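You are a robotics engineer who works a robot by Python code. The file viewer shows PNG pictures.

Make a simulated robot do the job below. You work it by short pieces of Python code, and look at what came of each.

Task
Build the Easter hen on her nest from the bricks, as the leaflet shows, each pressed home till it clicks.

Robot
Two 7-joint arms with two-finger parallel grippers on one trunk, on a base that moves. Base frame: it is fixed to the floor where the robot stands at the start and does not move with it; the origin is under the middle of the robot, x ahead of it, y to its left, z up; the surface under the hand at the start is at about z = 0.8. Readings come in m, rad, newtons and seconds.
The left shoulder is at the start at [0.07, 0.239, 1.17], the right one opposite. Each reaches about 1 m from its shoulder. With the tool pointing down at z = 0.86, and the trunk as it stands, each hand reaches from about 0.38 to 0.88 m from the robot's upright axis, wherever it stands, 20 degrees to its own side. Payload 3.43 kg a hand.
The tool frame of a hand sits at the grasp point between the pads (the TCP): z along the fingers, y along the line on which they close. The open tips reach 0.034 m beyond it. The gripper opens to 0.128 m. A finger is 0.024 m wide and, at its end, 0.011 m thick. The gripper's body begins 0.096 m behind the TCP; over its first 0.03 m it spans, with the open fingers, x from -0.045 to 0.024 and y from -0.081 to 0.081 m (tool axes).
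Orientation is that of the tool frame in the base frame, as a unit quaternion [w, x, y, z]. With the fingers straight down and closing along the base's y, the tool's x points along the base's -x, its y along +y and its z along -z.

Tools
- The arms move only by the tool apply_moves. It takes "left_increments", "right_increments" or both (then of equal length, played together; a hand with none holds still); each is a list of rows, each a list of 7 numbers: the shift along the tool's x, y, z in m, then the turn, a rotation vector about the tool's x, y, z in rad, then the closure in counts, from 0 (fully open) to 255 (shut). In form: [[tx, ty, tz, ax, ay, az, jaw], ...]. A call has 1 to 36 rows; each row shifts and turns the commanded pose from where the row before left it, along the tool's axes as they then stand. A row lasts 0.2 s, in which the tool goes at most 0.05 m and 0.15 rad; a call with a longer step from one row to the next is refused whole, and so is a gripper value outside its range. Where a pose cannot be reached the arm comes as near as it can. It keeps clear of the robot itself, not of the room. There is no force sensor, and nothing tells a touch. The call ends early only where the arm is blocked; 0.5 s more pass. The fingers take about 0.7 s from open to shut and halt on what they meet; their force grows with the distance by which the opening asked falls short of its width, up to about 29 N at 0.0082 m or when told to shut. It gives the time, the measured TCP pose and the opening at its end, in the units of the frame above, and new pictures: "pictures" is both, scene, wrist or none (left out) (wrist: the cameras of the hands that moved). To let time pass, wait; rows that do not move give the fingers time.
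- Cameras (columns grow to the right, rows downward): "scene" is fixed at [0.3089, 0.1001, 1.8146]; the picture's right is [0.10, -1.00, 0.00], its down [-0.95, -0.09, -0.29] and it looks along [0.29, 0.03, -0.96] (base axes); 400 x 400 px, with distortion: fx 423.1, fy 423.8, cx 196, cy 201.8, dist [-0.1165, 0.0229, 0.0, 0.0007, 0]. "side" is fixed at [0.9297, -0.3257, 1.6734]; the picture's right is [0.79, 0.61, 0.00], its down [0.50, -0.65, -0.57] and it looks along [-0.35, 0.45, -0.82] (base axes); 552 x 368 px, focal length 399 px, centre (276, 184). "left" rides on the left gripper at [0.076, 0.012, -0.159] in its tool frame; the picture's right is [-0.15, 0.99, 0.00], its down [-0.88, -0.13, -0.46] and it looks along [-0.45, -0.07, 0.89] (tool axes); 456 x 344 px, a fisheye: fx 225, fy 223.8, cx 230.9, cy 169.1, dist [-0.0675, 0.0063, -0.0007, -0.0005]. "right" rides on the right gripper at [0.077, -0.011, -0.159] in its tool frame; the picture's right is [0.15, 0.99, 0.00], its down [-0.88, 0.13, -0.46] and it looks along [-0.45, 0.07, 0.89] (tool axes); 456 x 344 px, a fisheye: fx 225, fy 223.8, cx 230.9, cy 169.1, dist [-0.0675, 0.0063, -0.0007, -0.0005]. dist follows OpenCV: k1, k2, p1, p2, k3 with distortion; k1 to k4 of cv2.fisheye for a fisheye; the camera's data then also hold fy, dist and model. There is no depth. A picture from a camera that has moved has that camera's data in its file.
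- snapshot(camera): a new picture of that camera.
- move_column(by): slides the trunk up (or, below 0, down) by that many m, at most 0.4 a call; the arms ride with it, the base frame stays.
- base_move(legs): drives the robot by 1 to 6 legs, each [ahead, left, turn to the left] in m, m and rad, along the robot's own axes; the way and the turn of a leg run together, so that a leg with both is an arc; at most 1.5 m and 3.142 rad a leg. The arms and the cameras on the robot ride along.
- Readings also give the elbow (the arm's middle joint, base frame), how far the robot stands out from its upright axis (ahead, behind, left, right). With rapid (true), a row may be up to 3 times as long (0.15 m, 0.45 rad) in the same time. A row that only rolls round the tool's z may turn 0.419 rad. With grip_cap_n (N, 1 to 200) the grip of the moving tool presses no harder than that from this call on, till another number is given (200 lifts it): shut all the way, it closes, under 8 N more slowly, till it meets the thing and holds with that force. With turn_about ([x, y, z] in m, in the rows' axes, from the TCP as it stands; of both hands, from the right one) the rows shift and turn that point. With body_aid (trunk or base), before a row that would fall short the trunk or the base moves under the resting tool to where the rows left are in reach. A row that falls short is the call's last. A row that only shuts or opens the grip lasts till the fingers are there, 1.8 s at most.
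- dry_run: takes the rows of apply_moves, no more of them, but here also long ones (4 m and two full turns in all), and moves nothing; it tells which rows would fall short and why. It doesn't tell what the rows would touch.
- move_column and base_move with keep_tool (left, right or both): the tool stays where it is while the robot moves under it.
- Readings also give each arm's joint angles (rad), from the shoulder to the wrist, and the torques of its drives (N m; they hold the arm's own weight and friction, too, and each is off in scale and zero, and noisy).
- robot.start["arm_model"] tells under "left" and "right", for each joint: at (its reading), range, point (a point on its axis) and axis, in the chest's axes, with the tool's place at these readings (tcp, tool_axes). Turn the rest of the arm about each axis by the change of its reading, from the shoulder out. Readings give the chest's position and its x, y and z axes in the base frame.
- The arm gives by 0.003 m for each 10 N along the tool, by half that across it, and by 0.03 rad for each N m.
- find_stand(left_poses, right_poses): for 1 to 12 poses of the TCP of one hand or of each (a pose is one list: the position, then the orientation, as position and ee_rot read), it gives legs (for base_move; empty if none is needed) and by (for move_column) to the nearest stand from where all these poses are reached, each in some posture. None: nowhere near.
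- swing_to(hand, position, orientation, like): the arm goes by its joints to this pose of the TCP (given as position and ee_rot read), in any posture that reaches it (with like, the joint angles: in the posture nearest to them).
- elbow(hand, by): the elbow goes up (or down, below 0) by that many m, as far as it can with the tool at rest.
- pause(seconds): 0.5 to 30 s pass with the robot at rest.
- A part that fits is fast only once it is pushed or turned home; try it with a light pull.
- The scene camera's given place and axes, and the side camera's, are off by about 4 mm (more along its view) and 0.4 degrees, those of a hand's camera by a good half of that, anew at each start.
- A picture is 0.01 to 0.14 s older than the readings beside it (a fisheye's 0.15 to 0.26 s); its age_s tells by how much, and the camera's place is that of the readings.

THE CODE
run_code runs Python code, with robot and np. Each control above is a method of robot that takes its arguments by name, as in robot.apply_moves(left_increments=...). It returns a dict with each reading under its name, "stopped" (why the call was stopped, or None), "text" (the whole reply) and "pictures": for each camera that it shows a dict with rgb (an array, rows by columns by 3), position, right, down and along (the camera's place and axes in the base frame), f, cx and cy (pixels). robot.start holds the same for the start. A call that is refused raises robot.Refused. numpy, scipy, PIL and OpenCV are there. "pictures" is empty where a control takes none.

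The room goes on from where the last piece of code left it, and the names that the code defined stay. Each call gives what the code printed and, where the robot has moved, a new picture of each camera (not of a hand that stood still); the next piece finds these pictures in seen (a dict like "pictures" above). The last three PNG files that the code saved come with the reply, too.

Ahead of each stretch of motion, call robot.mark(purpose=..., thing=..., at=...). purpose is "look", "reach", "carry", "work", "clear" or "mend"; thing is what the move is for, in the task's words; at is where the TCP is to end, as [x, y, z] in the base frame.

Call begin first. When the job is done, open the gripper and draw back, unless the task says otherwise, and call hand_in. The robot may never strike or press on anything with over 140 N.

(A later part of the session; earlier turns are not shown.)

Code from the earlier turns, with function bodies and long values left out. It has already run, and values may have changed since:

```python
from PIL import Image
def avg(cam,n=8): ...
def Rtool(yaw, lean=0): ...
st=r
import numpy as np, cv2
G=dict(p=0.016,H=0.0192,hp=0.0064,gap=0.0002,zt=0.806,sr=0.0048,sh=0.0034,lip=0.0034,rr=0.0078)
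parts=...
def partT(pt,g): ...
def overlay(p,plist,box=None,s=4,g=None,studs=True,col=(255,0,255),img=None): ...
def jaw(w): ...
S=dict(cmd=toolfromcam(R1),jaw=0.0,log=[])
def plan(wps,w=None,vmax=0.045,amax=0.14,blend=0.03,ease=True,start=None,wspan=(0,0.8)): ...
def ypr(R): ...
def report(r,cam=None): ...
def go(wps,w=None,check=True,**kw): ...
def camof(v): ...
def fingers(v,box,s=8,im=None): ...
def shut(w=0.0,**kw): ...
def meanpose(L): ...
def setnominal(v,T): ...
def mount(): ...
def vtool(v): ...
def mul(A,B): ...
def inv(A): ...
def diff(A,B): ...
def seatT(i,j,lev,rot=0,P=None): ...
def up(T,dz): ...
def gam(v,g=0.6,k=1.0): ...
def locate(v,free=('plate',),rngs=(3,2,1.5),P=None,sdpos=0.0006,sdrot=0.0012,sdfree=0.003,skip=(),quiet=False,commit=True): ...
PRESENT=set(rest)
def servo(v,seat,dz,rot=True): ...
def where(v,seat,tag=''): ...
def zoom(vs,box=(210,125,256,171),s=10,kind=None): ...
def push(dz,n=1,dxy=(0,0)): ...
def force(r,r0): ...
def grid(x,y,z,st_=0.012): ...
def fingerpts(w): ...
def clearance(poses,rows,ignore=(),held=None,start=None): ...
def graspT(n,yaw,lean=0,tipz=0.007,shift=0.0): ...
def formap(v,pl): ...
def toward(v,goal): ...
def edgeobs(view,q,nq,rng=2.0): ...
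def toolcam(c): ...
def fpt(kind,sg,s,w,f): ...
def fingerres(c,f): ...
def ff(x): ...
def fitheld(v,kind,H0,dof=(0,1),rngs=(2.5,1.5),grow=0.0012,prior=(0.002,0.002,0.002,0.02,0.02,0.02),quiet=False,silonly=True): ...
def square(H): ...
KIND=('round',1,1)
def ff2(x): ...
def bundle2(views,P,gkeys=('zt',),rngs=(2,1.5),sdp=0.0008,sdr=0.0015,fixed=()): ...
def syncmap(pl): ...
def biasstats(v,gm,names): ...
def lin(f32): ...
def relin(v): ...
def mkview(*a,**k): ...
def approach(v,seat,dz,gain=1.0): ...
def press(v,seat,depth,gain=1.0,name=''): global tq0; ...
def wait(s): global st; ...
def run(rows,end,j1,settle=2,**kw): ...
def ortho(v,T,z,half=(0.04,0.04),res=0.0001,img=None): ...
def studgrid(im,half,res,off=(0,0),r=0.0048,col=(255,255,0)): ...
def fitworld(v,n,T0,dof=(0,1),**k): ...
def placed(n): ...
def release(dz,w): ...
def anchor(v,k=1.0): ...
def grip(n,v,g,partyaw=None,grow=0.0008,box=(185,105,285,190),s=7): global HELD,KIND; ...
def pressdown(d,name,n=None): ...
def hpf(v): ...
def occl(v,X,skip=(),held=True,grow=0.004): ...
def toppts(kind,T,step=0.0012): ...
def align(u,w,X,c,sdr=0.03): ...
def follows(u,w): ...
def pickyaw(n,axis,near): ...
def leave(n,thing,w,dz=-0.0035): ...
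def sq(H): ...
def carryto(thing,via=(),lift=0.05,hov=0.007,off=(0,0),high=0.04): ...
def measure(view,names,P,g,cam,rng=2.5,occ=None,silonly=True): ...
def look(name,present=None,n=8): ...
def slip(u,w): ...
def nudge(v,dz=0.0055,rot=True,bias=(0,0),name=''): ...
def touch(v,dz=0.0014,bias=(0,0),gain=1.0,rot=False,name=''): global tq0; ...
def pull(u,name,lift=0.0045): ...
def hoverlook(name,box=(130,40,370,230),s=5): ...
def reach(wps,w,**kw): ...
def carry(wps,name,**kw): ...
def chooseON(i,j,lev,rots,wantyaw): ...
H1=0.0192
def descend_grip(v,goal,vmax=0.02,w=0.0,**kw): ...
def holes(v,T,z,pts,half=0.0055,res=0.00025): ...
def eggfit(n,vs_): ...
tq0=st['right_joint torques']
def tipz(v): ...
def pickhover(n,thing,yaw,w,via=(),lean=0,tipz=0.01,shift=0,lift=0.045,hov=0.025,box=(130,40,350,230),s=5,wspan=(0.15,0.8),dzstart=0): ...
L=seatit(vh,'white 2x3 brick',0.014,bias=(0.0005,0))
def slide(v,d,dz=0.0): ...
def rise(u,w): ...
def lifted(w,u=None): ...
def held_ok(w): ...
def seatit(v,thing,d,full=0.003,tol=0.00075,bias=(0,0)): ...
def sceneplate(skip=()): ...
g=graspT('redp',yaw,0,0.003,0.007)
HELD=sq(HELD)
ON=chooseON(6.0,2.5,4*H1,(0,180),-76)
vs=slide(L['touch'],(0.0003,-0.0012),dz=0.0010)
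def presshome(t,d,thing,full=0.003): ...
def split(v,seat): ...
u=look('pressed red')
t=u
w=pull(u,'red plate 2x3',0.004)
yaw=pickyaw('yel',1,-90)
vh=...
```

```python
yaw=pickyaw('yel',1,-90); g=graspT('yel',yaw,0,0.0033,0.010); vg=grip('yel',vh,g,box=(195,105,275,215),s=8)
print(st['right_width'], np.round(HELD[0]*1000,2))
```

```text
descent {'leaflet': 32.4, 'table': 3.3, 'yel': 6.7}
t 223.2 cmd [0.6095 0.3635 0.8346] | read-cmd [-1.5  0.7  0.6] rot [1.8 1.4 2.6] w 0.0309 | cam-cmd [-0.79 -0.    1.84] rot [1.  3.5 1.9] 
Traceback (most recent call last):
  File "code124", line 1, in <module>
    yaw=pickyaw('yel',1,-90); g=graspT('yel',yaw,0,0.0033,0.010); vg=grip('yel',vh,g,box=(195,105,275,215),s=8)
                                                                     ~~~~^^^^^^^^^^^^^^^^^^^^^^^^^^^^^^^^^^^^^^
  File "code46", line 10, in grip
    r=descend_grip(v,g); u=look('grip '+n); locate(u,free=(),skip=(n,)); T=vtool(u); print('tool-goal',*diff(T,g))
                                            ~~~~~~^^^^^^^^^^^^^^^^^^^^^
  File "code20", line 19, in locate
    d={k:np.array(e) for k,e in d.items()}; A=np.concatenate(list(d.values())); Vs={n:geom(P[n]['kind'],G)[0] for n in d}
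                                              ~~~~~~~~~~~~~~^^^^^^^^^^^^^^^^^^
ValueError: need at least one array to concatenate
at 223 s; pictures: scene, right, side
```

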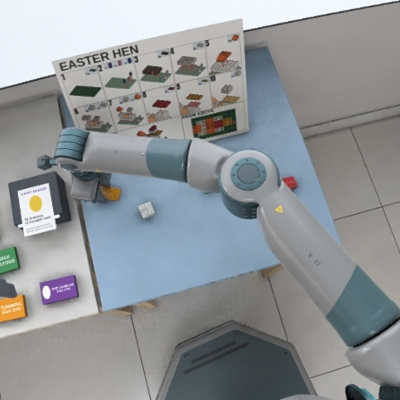

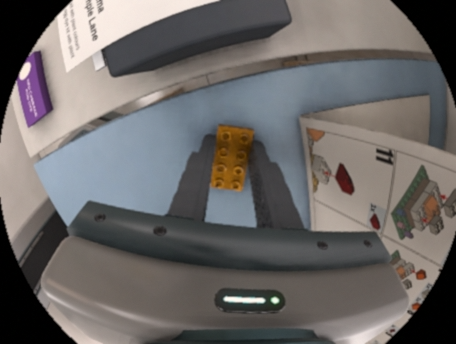

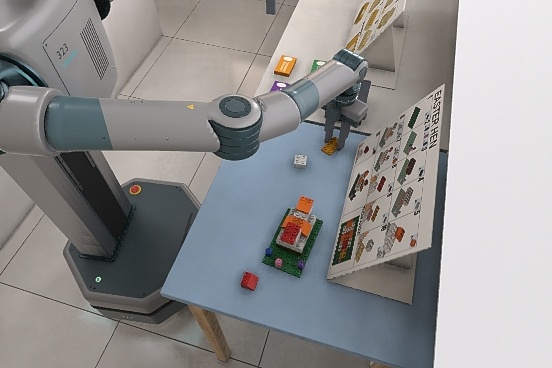

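```python
def gripfit(n,g,box,s=8,grow=0.0008):
    global HELD,KIND
    u=look('grip '+n)
    try: locate(u,free=(),skip=(n,))
    except ValueError: print('no other part in view')
    T=vtool(u); print('tool-goal',*diff(T,g))
    KIND=parts[n]['kind']; t,R=partT(parts[n],G)
    H0=mul(inv(T),(t,R)); print('expected in tool',np.round(H0[0]*1000,2))
    fitheld(u,KIND,square(H0),dof=(0,1,2,5),grow=grow)
    H=fitheld(u,KIND,square(H0),dof=(0,1,5),grow=grow); HELD=H; PRESENT.discard(n)
    Image.fromarray(np.hstack([overlay(camof(u),[dict(kind=KIND,T=mul(T,H))],box,s,img=gam(u,0.7,1.3),studs=False),overlay(camof(u),[],box,s,img=gam(u,0.7,1.3))])).save('a.png')
    return u
vg=gripfit('yel',g,(195,105,275,205))
```

```text
no other part in view
tool-goal [ 1.33 -0.52  0.21] [-0.4  1.1  5.2]
expected in tool [-9.53 -1.36 37.52]
held fit 46 res 0.09 shift mm [ 0.14 -0.26  1.28] deg [0.   0.   0.04] in tool [-9.66 -0.26 36.24]
held fit 46 res 0.18 shift mm [ 0.58 -0.12  0.  ] deg [0.  0.  0.2] in tool [-10.1   -0.12  37.52]
at 223 s; pictures: a.png
```

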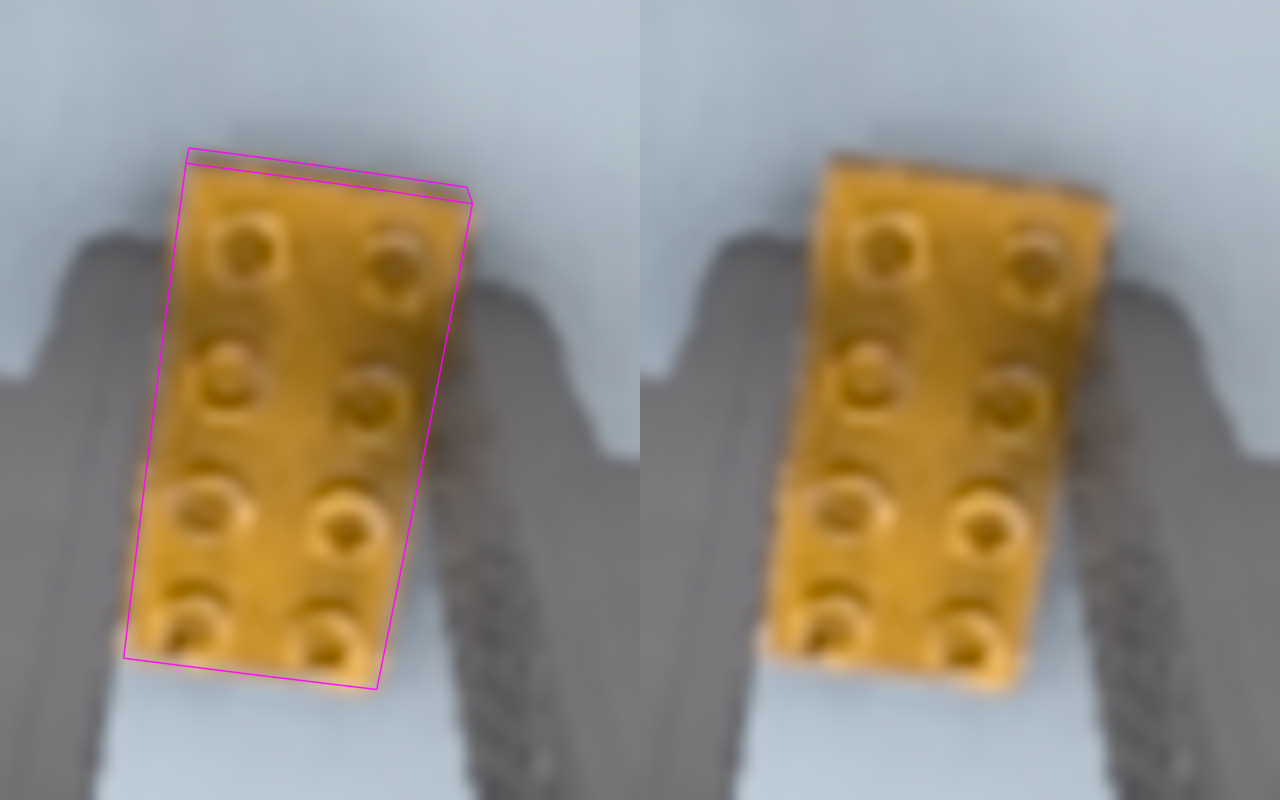

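```python
p,R=sq(HELD); p=np.array([-0.0098,-0.00025,0.0367]); HELD=(p,R)
ON=chooseON(6.5,2.5,4*H1+0.0064,(0,180),-76); print(ON)
r=carryto('yellow plate 2x4',high=0.026,lift=0.06,hov=0.0085,via=[((0.635,0.19,0.945),Rtool(-84))]); vh=hoverlook('yel')
```

```text
(6.5, 2.5, 0.0832, 0)
[0.70408796 0.02458763 0.92460546] [-7.591e+01 -3.000e-02  0.000e+00]
11 {'leaflet': 37.8, 'table': 8.2, 'w22C': 10.4, 'redp': 4.0}
t 225.8 cmd [0.7041 0.0246 0.9331] | read-cmd [-0.8  0.9  0.6] rot [ 0.8 -2.7 -2.1] w 0.0309 | cam-cmd [-1.16  0.08  1.19] rot [-0.2 -1.5 -0.6] 
hover yel pv [ 0.1 -0.1  0.2  0.   0.2  0.1] moved {'plate': array([-0.55, -0.16, -0.01])} {'plate': (141, 0.13)}
 held-seat (part axes) mm [-0.75 -0.1   9.15] deg [ 0.13 -0.01 -0.07] | vis-cmd [-0.9   0.53  0.65]
at 226 s; pictures: scene, right, side, a.png
```

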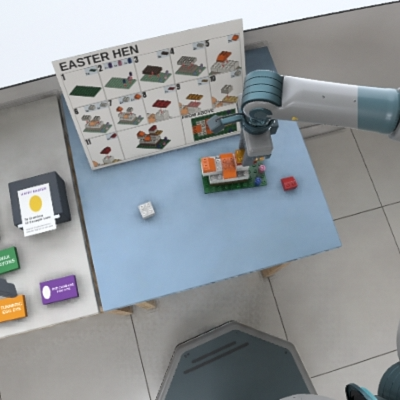

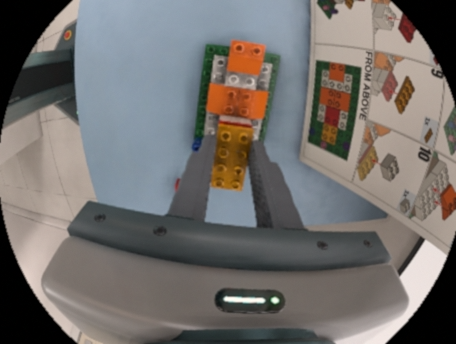

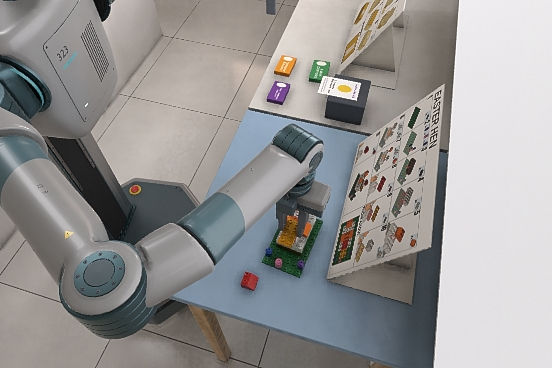

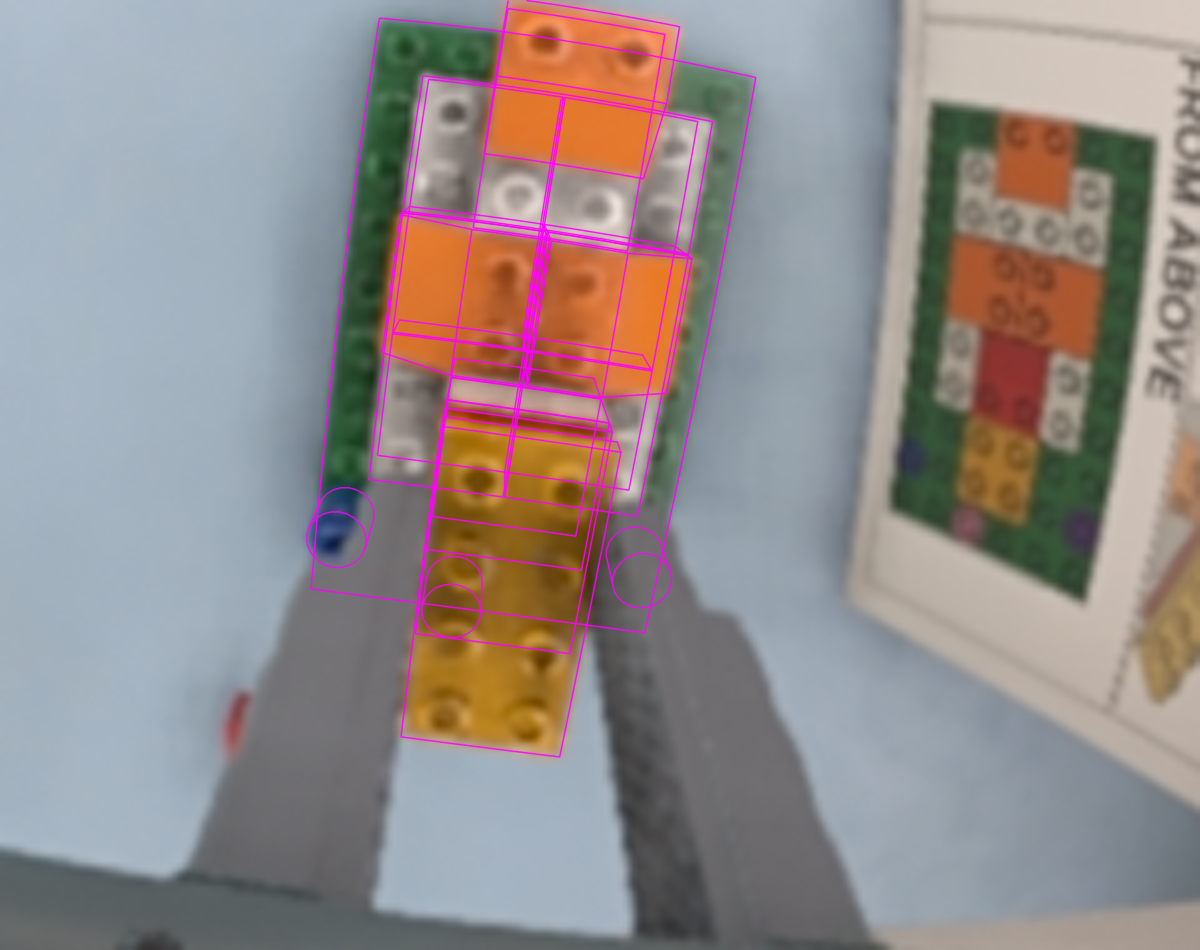

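```python
seatit(vh,'yellow plate 2x4',0.0145,full=0.0028,bias=(-0.0001,-0.0002))
print(L.keys()); print(held_ok(L.get('pull')))
```

```text
t 227.1 cmd [0.7041 0.024  0.926 ] | read-cmd [-0.3  2.   1.8] rot [ 0.8 -2.7 -2.1] w 0.0309 | cam-cmd [ 0.06 -0.78  3.1 ] rot [-1.5 -0.5  1. ] 
touch  pv [-0.1 -0.2  0.4 -0.1  0.6  0.3] moved {'plate': array([ 0.65,  0.15, -0.08])} {'plate': (140, 0.15)}
 held-seat (part axes) mm [-0.05 -0.01  3.42] deg [ 0.12 -0.04  0.06] | vis-cmd [-0.08  0.62  2.06]
force [-1.2 -2.9  4.9]
t 228.2 cmd [0.7041 0.024  0.9115] | read-cmd [-0.   0.3 13.9] rot [ 2.4 -3.9 -2.1] w 0.0309 | cam-cmd [-0.91 -1.02 14.1 ] rot [ 1.7 -1.4 -0.6] 
pressed yellow plate 2x4 pv [ 0.  -0.5  0.9  0.1  0.9  0.4] moved {'plate': array([-0.22, -0.77, -0.08])} {'plate': (140, 0.14)}
 held-seat (part axes) mm [-0.06  0.07 -0.2 ] deg [0.23 0.09 0.09] | vis-cmd [-0.31 -0.22 12.97]
pressed yellow plate 2x4 vs model [-0.04 -0.09 -0.36]
force [-1.9 -4.4 25.3]
  model moved in the picture by mm [-0.06  0.    3.75] mrad [-2.6  0.7 -0.5] 5894
t 229.4 cmd [0.7041 0.024  0.9283] | read-cmd [-0.1 -0.4  0.1] rot [ 0.8 -2.7 -2.1] w 0.0309 | cam-cmd [-1.1  -0.46 -0.74] rot [-3.3 -1.6 -2.2] 
force [-0.3  0.2 -1.6]
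  model moved in the picture by mm [ 0.04  0.02 -0.02] mrad [-0.6 -0.2  0.2] 5936
rise 2.48
dict_keys(['hover', 'touch', 'pressed', 'pull'])
True
at 229 s; pictures: scene, right, side
```

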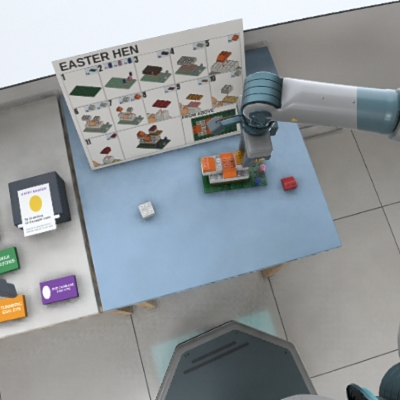

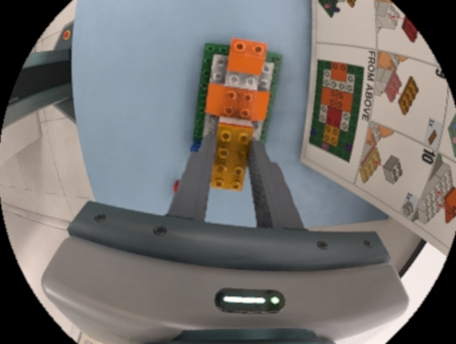

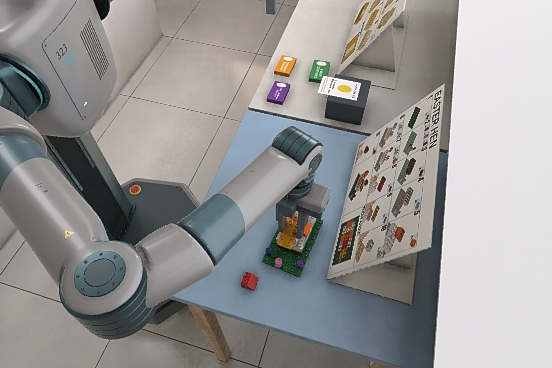

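```python
assert held_ok(L['pull']); leave('yel','yellow plate 2x4',0.044,dz=-0.0035)
yaw=pickyaw('w22B',0,-70); print(yaw, parts['w22B'])
vh=pickhover('w22B','white 2x2 brick (head)',yaw,0.048,tipz=0.008,shift=0,lift=0.025,via=[((0.63,0.13,0.95),Rtool(-68))],hov=0.025)
```

```text
t 230.1 cmd [0.7041 0.024  0.9248] | read-cmd [ 0.3 -0.2  1.6] rot [-2.4 -0.2 -2.1] w 0.0441 | cam-cmd [0.07 0.04 0.12] rot [-1.3 -1.7 -2.8] 
-60.469531560478735 {'kind': ('brick', 2, 2), 'x': np.float64(0.5727046606918982), 'y': np.float64(0.24777560164256293), 'yaw': np.float64(0.5154039039259181)}
9 {'w22B': 9.3, 'w22C': 10.7, 'redp': 6.0, 'yel': 5.2}
t 232.4 cmd [0.5727 0.2478 0.8653] | read-cmd [1.6 2.6 0.7] rot [0. 0. 1.] w 0.0476 | cam-cmd [0.87 2.05 0.71] rot [0.4 1.2 0.6] 
hover w22B pv [-0.   0.4 -0.8 -0.2  0.1  0. ] moved {'w22B': array([ 0.24, -0.05,  0.09]), 'plate': array([0., 0., 0.])} {'w22B': (72, 0.22)}
vis-cmd [1.23 2.33 1.57] [0.1 0.4 0.8]
at 232 s; pictures: scene, right, side, a.png
```

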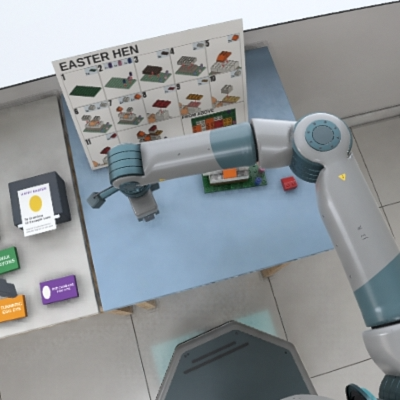

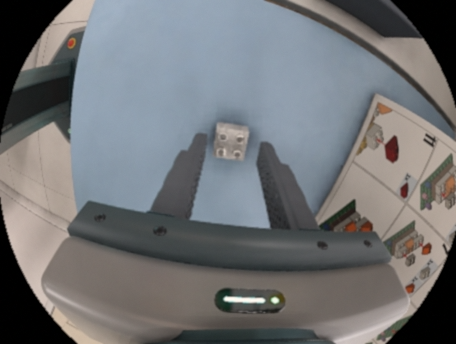

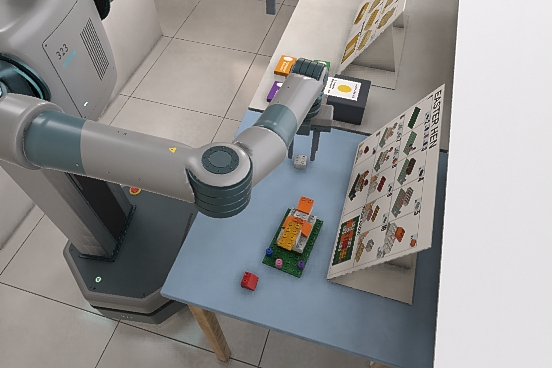

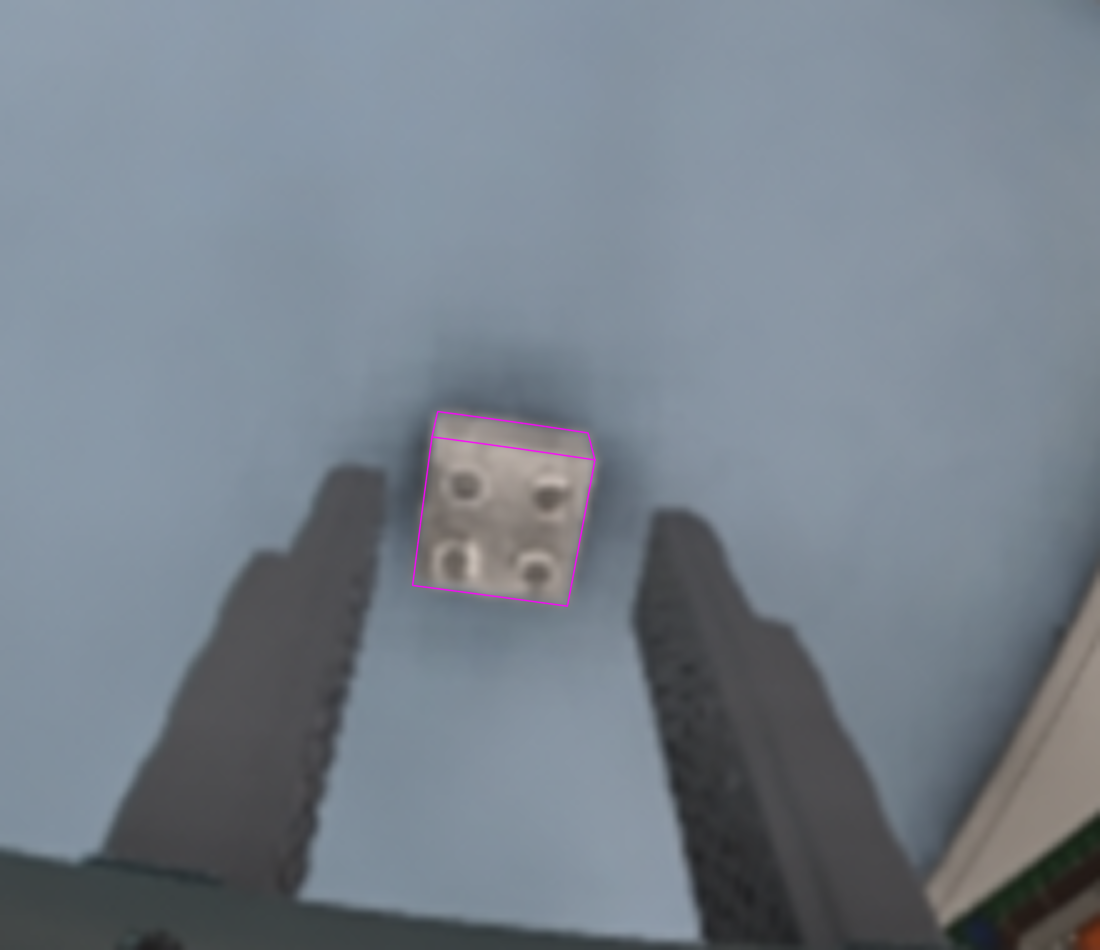

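```python
yaw=pickyaw('w22B',0,-70); g=graspT('w22B',yaw,0,0.008,0); r=descend_grip(vh,g); vg=gripfit('w22B',g,(195,105,275,185),s=9)
print(st['right_width'], np.round(HELD[0]*1000,2))
```

```text
descent {'table': 8.0, 'w22B': 6.6}
t 234.1 cmd [0.5717 0.2454 0.8387] | read-cmd [1.3 1.8 0.5] rot [0.1 0.4 0.2] w 0.0309 | cam-cmd [ 1.33 -0.41 -0.35] rot [-0.   0.8 -1. ] 
no other part in view
tool-goal [ 0.08 -1.63 -1.51] [-0.1  0.2 -1.2]
expected in tool [ 1.46  0.74 40.49]
held fit 48 res 0.14 shift mm [ 0.05 -0.23  0.03] deg [0.   0.   0.09] in tool [ 1.23  0.05 40.45]
held fit 48 res 0.14 shift mm [ 0.06 -0.24  0.  ] deg [0.   0.   0.09] in tool [ 1.22  0.06 40.49]
0.0309 [ 1.22  0.06 40.49]
at 234 s; pictures: scene, right, side, a.png
```

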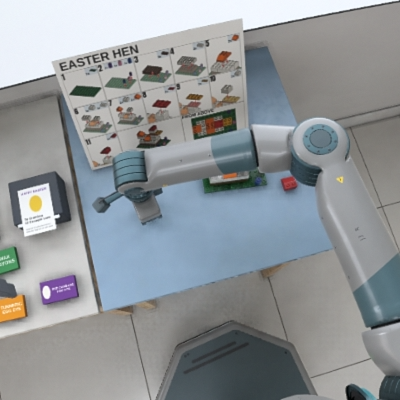

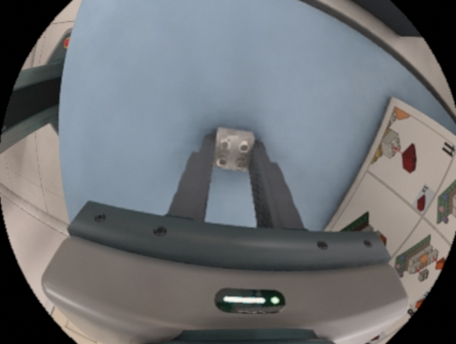

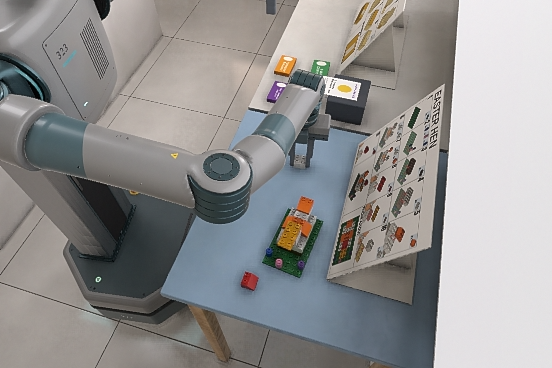

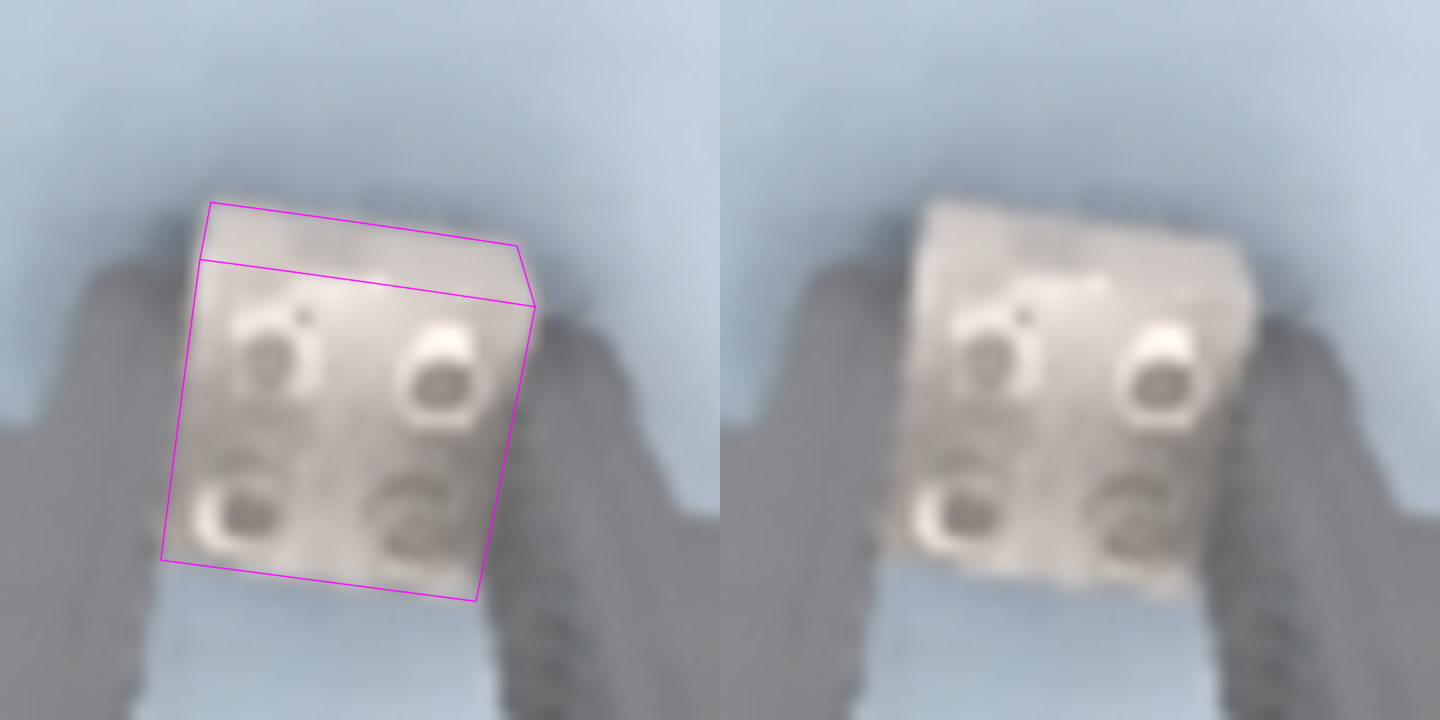

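```python
assert 0.028<st['right_width']<0.033; HELD=sq(HELD); ON=chooseON(5.5,2.5,4*H1+0.0128,(0,90,180,270),-76); print(ON)
r=carryto('white 2x2 brick (head)',high=0.026,lift=0.07,hov=0.0085,via=[((0.625,0.145,0.955),Rtool(-68))]); vh=hoverlook('w22B')
```

```text
(5.5, 2.5, 0.0896, 90)
[0.70269608 0.02854345 0.93479608] [-76.08   0.     0.  ]
9 {'table': 8.6, 'redp': 10.4, 'yel': 4.0}
t 236.7 cmd [0.7027 0.0285 0.9433] | read-cmd [-0.2 -0.2 -0.8] rot [-0.4  2.8 -2. ] w 0.0309 | cam-cmd [-0.69 -0.76 -0.77] rot [-0.9  1.1 -3.2] 
hover w22B pv [-0.  -0.4  0.5 -0.4  0.7  0.4] moved {'plate': array([ 0.84, -0.83,  0.12])} {'plate': (138, 0.14)}
 held-seat (part axes) mm [-1.16  0.67  7.15] deg [-0.02  0.07 -0.27] | vis-cmd [-0.38 -0.44 -1.35]
at 237 s; pictures: scene, right, side, a.png
```

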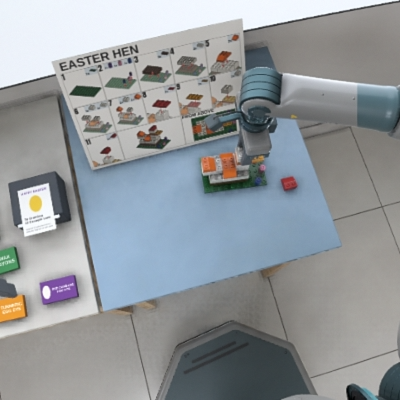

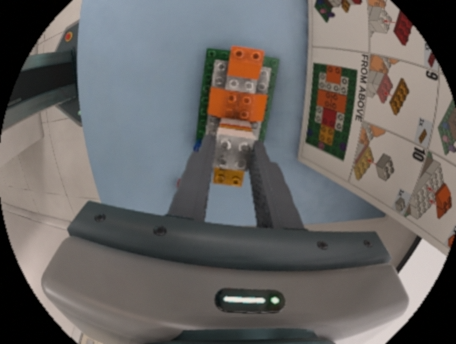

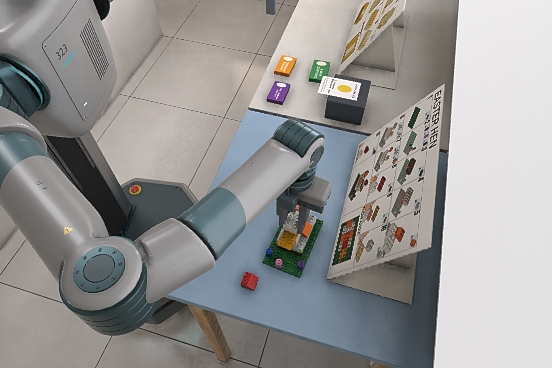

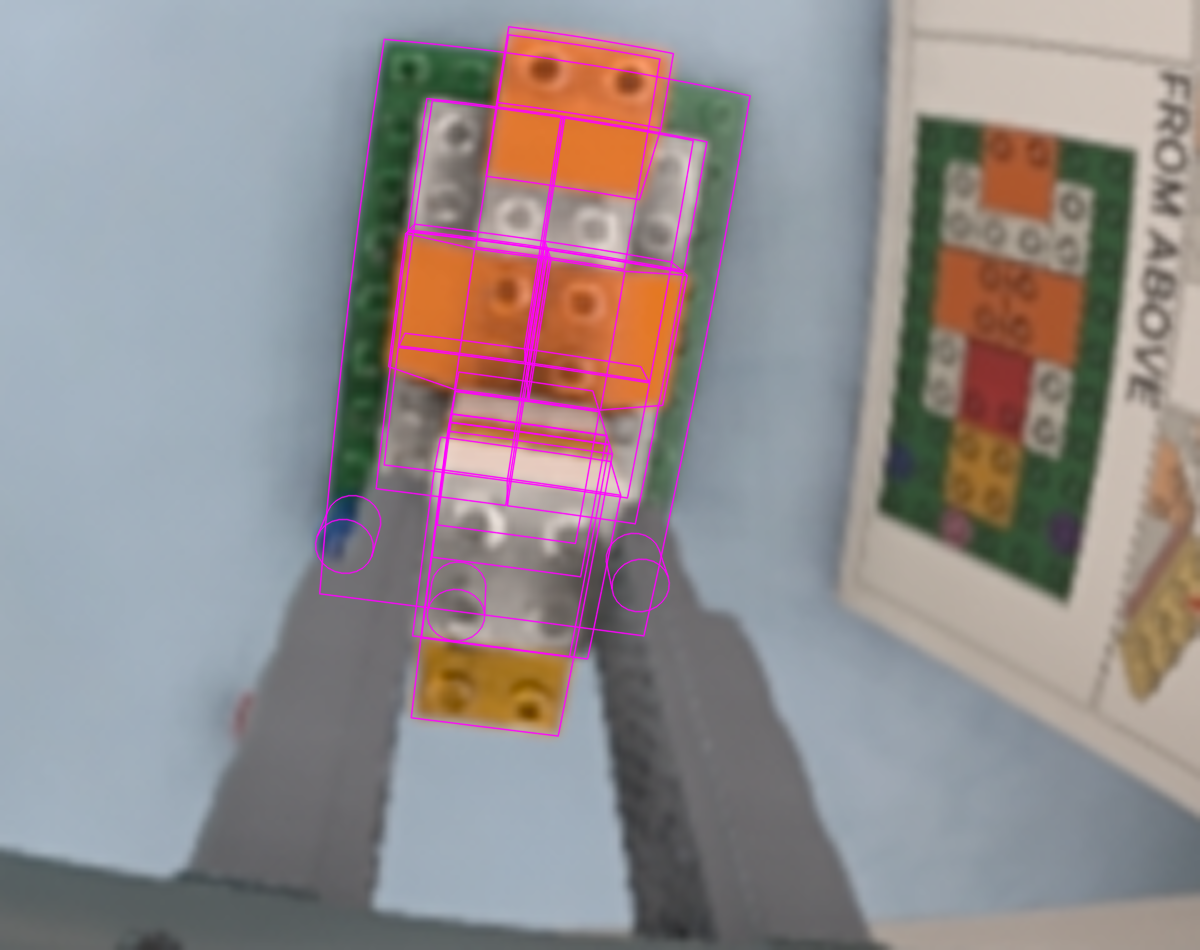

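```python
seatit(vh,'white 2x2 brick (head)',0.0135,full=0.0028)
print(L.keys()); print(held_ok(L.get('pull')))
```

```text
t 237.5 cmd [0.704  0.0282 0.9429] | read-cmd [-0.9  1.1 -1.1] rot [-1.   3.8 -6.7] w 0.0309 | cam-cmd [-1.39 -0.63  0.65] rot [-1.5  3.1 -6.3] 
near  pv [ 0.  -0.1  0.5 -0.2  0.9  0.5] moved {'plate': array([-0.44,  1.03,  0.03])} {'plate': (137, 0.13)}
 held-seat (part axes) mm [-0.26 -0.37  7.43] deg [-0.01  0.08 -0.25] | vis-cmd [-0.92  0.19 -0.72]
t 238.8 cmd [0.7041 0.0285 0.9375] | read-cmd [-1.5  1.2  0.7] rot [ 0.9 -0.2 -6.7] w 0.0309 | cam-cmd [-0.38 -0.66  0.24] rot [-0.9 -0.4 -7.5] 
touch  pv [ 0.  -0.2  0.3 -0.   0.1  0.1] moved {'plate': array([-0.02, -0.1 ,  0.04])} {'plate': (139, 0.11)}
 held-seat (part axes) mm [0.16 0.14 2.79] deg [ 0.02 -0.09 -0.33] | vis-cmd [-0.92  0.26  0.07]
force [-0.1  0.8  2.1]
t 239.9 cmd [0.7041 0.0285 0.924 ] | read-cmd [-1.7  1.3 13.8] rot [ 1.2 -3.  -1.1] w 0.0309 | cam-cmd [-0.76  0.76 14.47] rot [ 1.5 -4.   0.2] 
pressed white 2x2 brick (head) pv [-0.  -0.3  0.8 -0.6  0.3  0.2] moved {'plate': array([-0.01,  0.69,  0.  ])} {'plate': (139, 0.15)}
 held-seat (part axes) mm [0.08 0.14 2.51] deg [ 0.02 -0.3   0.05] | vis-cmd [-1.15  0.89 13.29]
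pressed white 2x2 brick (head) vs model [0.02 0.24 2.53]
force [-4.  -2.7 29.8]
  model moved in the picture by mm [ 0.1  -0.03  0.19] mrad [ 0.4  2.7 -5.3] 6258
dict_keys(['hover', 'near', 'touch', 'pressed', 'pull'])
False
at 240 s; pictures: scene, right, side
```

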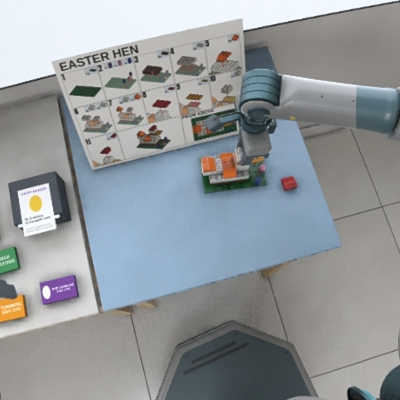

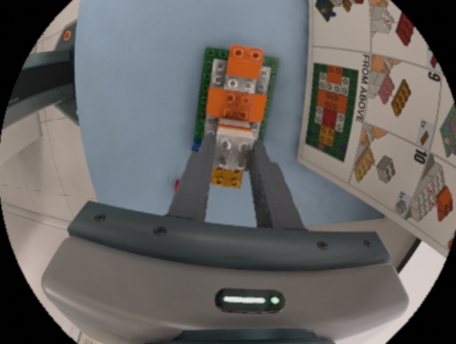

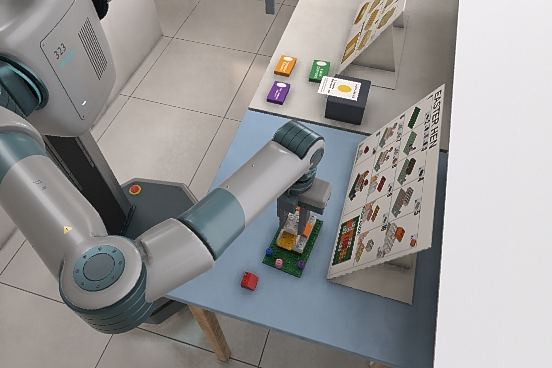

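```python
u=L['pressed']; t=L['touch']; nr=L['near']
for v in (nr,t,u):
    print(v['name']); fitheld(v,KIND,HELD,dof=(0,1,2,5),grow=0.0008)
print(np.round(HELD[0]*1000,2))
follows(nr,t); follows(t,u)
box=(205,105,270,195)
ims=[overlay(camof(v),[parts['yel'],dict(kind=KIND,T=mul(vtool(v),HELD))],box,8,studs=False,img=gam(v,0.9,1.05)) for v in (nr,t,u)]
ims2=[overlay(camof(v),[],box,8,studs=False,img=gam(v,0.9,1.05)) for v in (nr,t,u)]
Image.fromarray(np.vstack([np.hstack(ims),np.hstack(ims2)])).save('a.png')
sv=avg('side'); print(type(sv), sv.keys() if hasattr(sv,'keys') else sv.shape)
```

```text
near 
held fit 46 res 0.19 shift mm [0.23 0.06 0.08] deg [ 0.    0.   -0.16] in tool [ 1.28e+00 -2.00e-02  4.04e+01]
touch 
held fit 47 res 0.18 shift mm [0.1  0.22 0.08] deg [ 0.    0.   -0.42] in tool [ 1.44 -0.15 40.4 ]
pressed white 2x2 brick (head)
held fit 48 res 0.15 shift mm [ 0.07  0.14 -0.09] deg [ 0.    0.   -0.38] in tool [ 1.36 -0.18 40.57]
[ 1.22 -0.25 40.49]
  model moved in the picture by mm [-0.46 -0.57  4.97] mrad [-1.4  2.  -0.1] 6333
  model moved in the picture by mm [ 0.1  -0.03  0.19] mrad [ 0.4  2.7 -5.3] 6258
<class 'dict'> dict_keys(['position', 'right', 'down', 'along', 'f', 'cx', 'cy', 'age_s', 'rgb', 'f32', 'sd'])
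at 240 s; pictures: a.png
```

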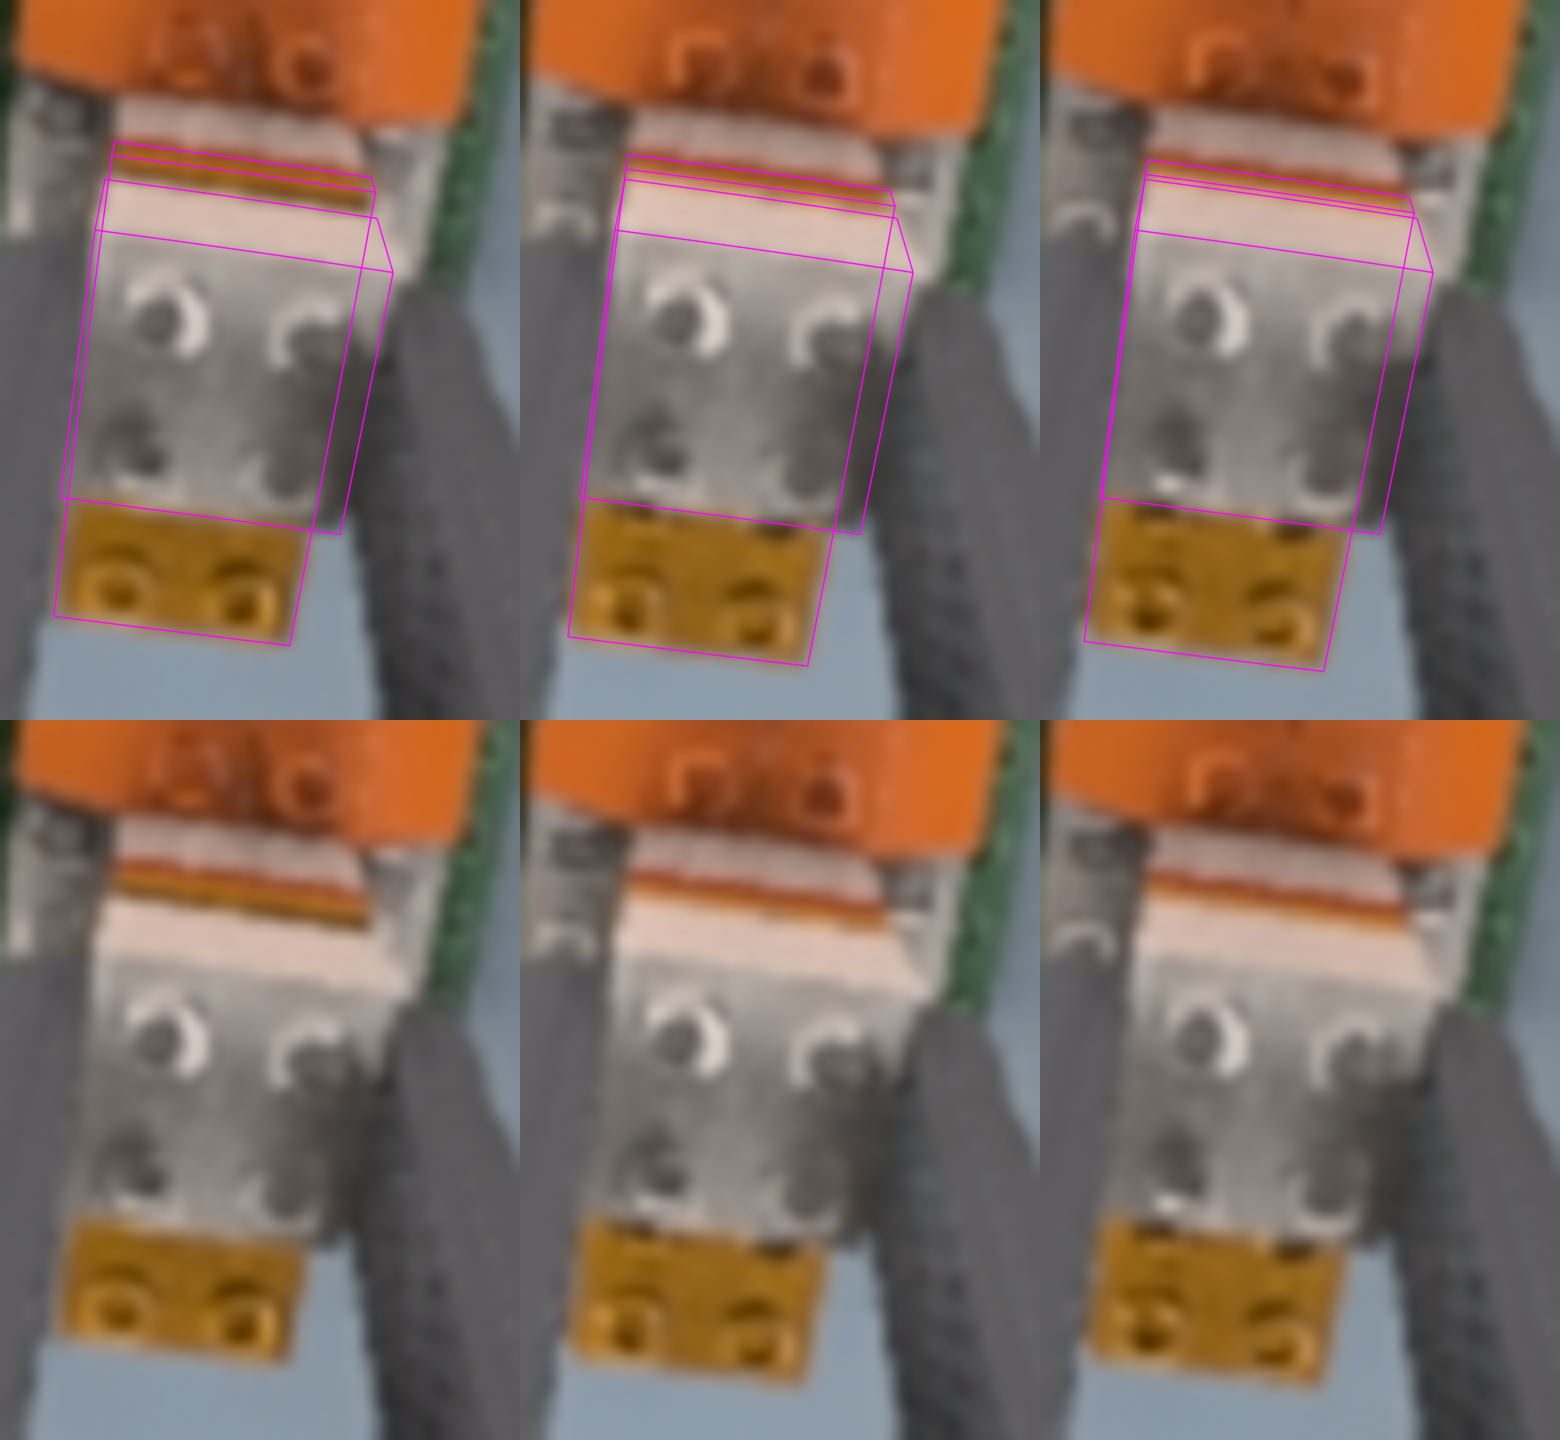

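```python
robot.mark(purpose='mend',thing='seat the white 2x2 brick (head) on its studs',at=[float(a) for a in S['home'][0]])
seat=seatT(*ON); c=S['cmd']; d1=np.array([0,0,0.9352-c[0][2]]); d2=seat[1]@np.array([-0.0001,-0.0012,0])
rows=[[*map(float,c[1].T@d1*0.6),0,0,0,S['jaw']],[*map(float,c[1].T@d1*0.4),0,0,0,S['jaw']],[*map(float,c[1].T@d2),0,0,0,S['jaw']]]
r=run(rows,(c[0]+d1+d2,c[1]),S['jaw'],settle=3); S['home']=(S['home'][0]+d2,c[1])
vs=look('slid'); locate(vs); vs['e'],vs['r']=where(vs,seatT(*ON)); print('force',force(r,tq0)); o=follows(L['pressed'],vs); o=follows(L['touch'],vs)
```

```text
t 241.2 cmd [0.7043 0.0274 0.9352] | read-cmd [-1.9  2.2  2.7] rot [ 4.  -2.7 -1.1] w 0.0309 | cam-cmd [-1.38  0.52  3.24] rot [ 4.3 -2.2  1. ] 
slid pv [ 0.  -0.3  0.6  0.   0.6  0.3] moved {'plate': array([-0.16, -0.57, -0.05])} {'plate': (139, 0.12)}
 held-seat (part axes) mm [0.05 0.26 2.71] deg [ 0.23 -0.3   0.12] | vis-cmd [-1.54  1.47  2.3 ]
force [2.  2.4 4.8]
  model moved in the picture by mm [ 0.03 -0.05 -0.04] mrad [-5.3 -1.6 -1.7] 6230
  model moved in the picture by mm [ 0.13 -0.07  0.19] mrad [-4.8  1.1 -7.1] 6203
at 241 s; pictures: scene, side
```

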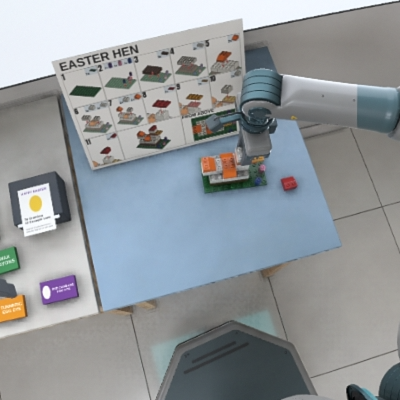

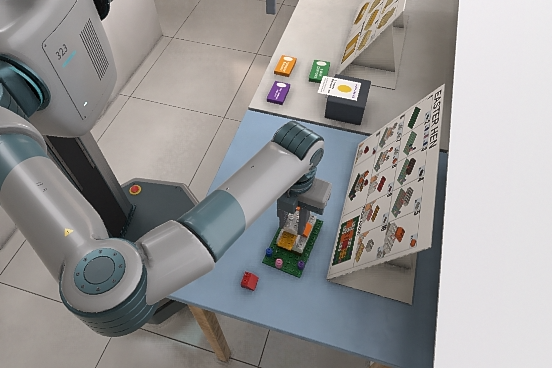

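```python
HELD=(np.array([0.0019,-0.00025,0.0393]),HELD[1])
vs['e'],vs['r']=where(vs,seatT(*ON))
r=push(0.0052,1); vn=look('lifted'); locate(vn); vn['e'],vn['r']=where(vn,seatT(*ON)); print('force',force(r,tq0)); o=follows(vs,vn)
fitheld(vn,KIND,HELD,dof=(0,1,5),grow=0.0008)
```

```text
held-seat (part axes) mm [0.04 0.94 3.89] deg [ 0.23 -0.3   0.12] | vis-cmd [-1.54  1.47  2.3 ]
t 242.4 cmd [0.7043 0.0274 0.9404] | read-cmd [ 0.3  0.1 -0.9] rot [ 2.5 -1.4  1.7] w 0.0309 | cam-cmd [-0.06 -1.04  0.7 ] rot [ 2.9 -0.8  0.3] 
lifted pv [-0.1 -0.3  0.4  0.1  0.7  0.4] moved {'plate': array([ 0.76, -0.4 ,  0.12])} {'plate': (139, 0.1)}
 held-seat (part axes) mm [ 0.5  -0.7   6.17] deg [ 0.17 -0.21  0.06] | vis-cmd [ 0.15 -0.34 -0.63]
force [-0.3  0.7 -1.9]
  model moved in the picture by mm [-0.9   1.58 -2.33] mrad [ 1.7 -0.3  0.3] 6179
held fit 41 res 0.16 shift mm [ 0.03 -0.31  0.  ] deg [ 0.    0.   -0.45] in tool [ 1.59 -0.22 39.3 ]
at 242 s; pictures: scene, side
```

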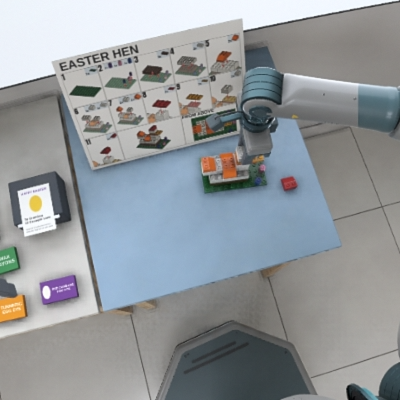

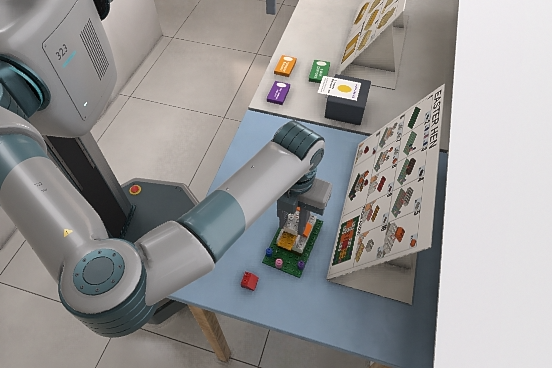

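```python
HELD=(np.array([0.00172,-0.00025,0.0393]),HELD[1])
t2=touch(vn,gain=0.8,dz=0.002); o=follows(L['touch'],t2)
```

```text
t 243.5 cmd [0.7037 0.0279 0.9362] | read-cmd [-0.4  1.8  2.4] rot [ 4.  -2.7 -2.3] w 0.0309 | cam-cmd [-0.04  0.65  1.79] rot [ 2.8 -1.6 -0.9] 
touch  pv [-0.  -0.3  0.7 -0.   0.8  0.4] moved {'plate': array([-0.09,  0.22, -0.14])} {'plate': (139, 0.16)}
 held-seat (part axes) mm [0.35 1.19 3.94] deg [ 0.19 -0.28  0.05] | vis-cmd [-0.11  1.24  1.31]
force [-0.3 -2.5  6.6]
  model moved in the picture by mm [-0.03 -0.52  0.18] mrad [-5.5  1.  -6.3] 6196
at 244 s; pictures: scene, side
```

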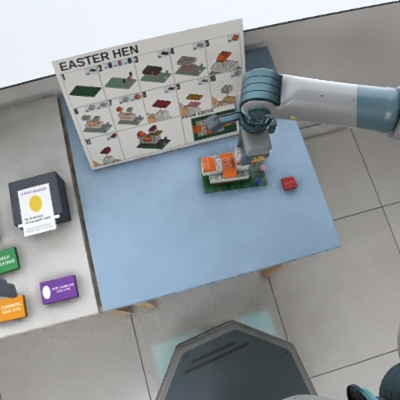

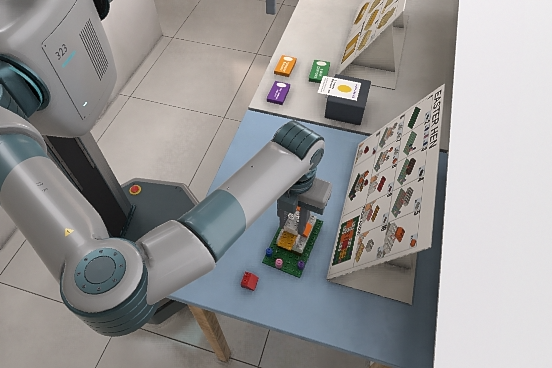

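```python
HELD=(np.array([0.00193,-0.00025,0.0388]),HELD[1]); t2['e'],t2['r']=where(t2,seatT(*ON))
seat=seatT(*ON); c=S['cmd']; d2=seat[1]@np.array([-0.00035,-0.0014,0]); z=np.array([0,0,0.0022])
rows=[[*map(float,c[1].T@(d2+z)),0,0,0,S['jaw']],[0,0,0,0,0,0,S['jaw']],[*map(float,c[1].T@-z),0,0,0,S['jaw']]]
r=run(rows,(c[0]+d2,c[1]),S['jaw'],settle=3); S['home']=(S['home'][0]+d2,c[1])
vs=look('slid'); locate(vs); vs['e'],vs['r']=where(vs,seatT(*ON)); print('force',force(r,tq0)); o=follows(t2,vs)
```

```text
held-seat (part axes) mm [0.35 1.4  4.44] deg [ 0.19 -0.28  0.05] | vis-cmd [-0.11  1.24  1.31]
t 244.8 cmd [0.7037 0.0265 0.9362] | read-cmd [0.5 0.8 1.3] rot [ 5.3 -1.1  0.5] w 0.0309 | cam-cmd [-0.53  0.7   1.39] rot [ 5.9 -2.  -0.1] 
slid pv [ 0.  -0.4  0.7 -0.1  0.5  0.2] moved {'plate': array([ 0.11, -0.36, -0.01])} {'plate': (139, 0.13)}
 held-seat (part axes) mm [ 0.01 -0.    3.71] deg [ 0.31 -0.26  0.17] | vis-cmd [0.04 0.81 0.57]
force [2.  2.2 3.8]
  model moved in the picture by mm [-0.03  1.36  0.75] mrad [ 1.  -0.3 -2. ] 6193
at 245 s; pictures: scene, side
```

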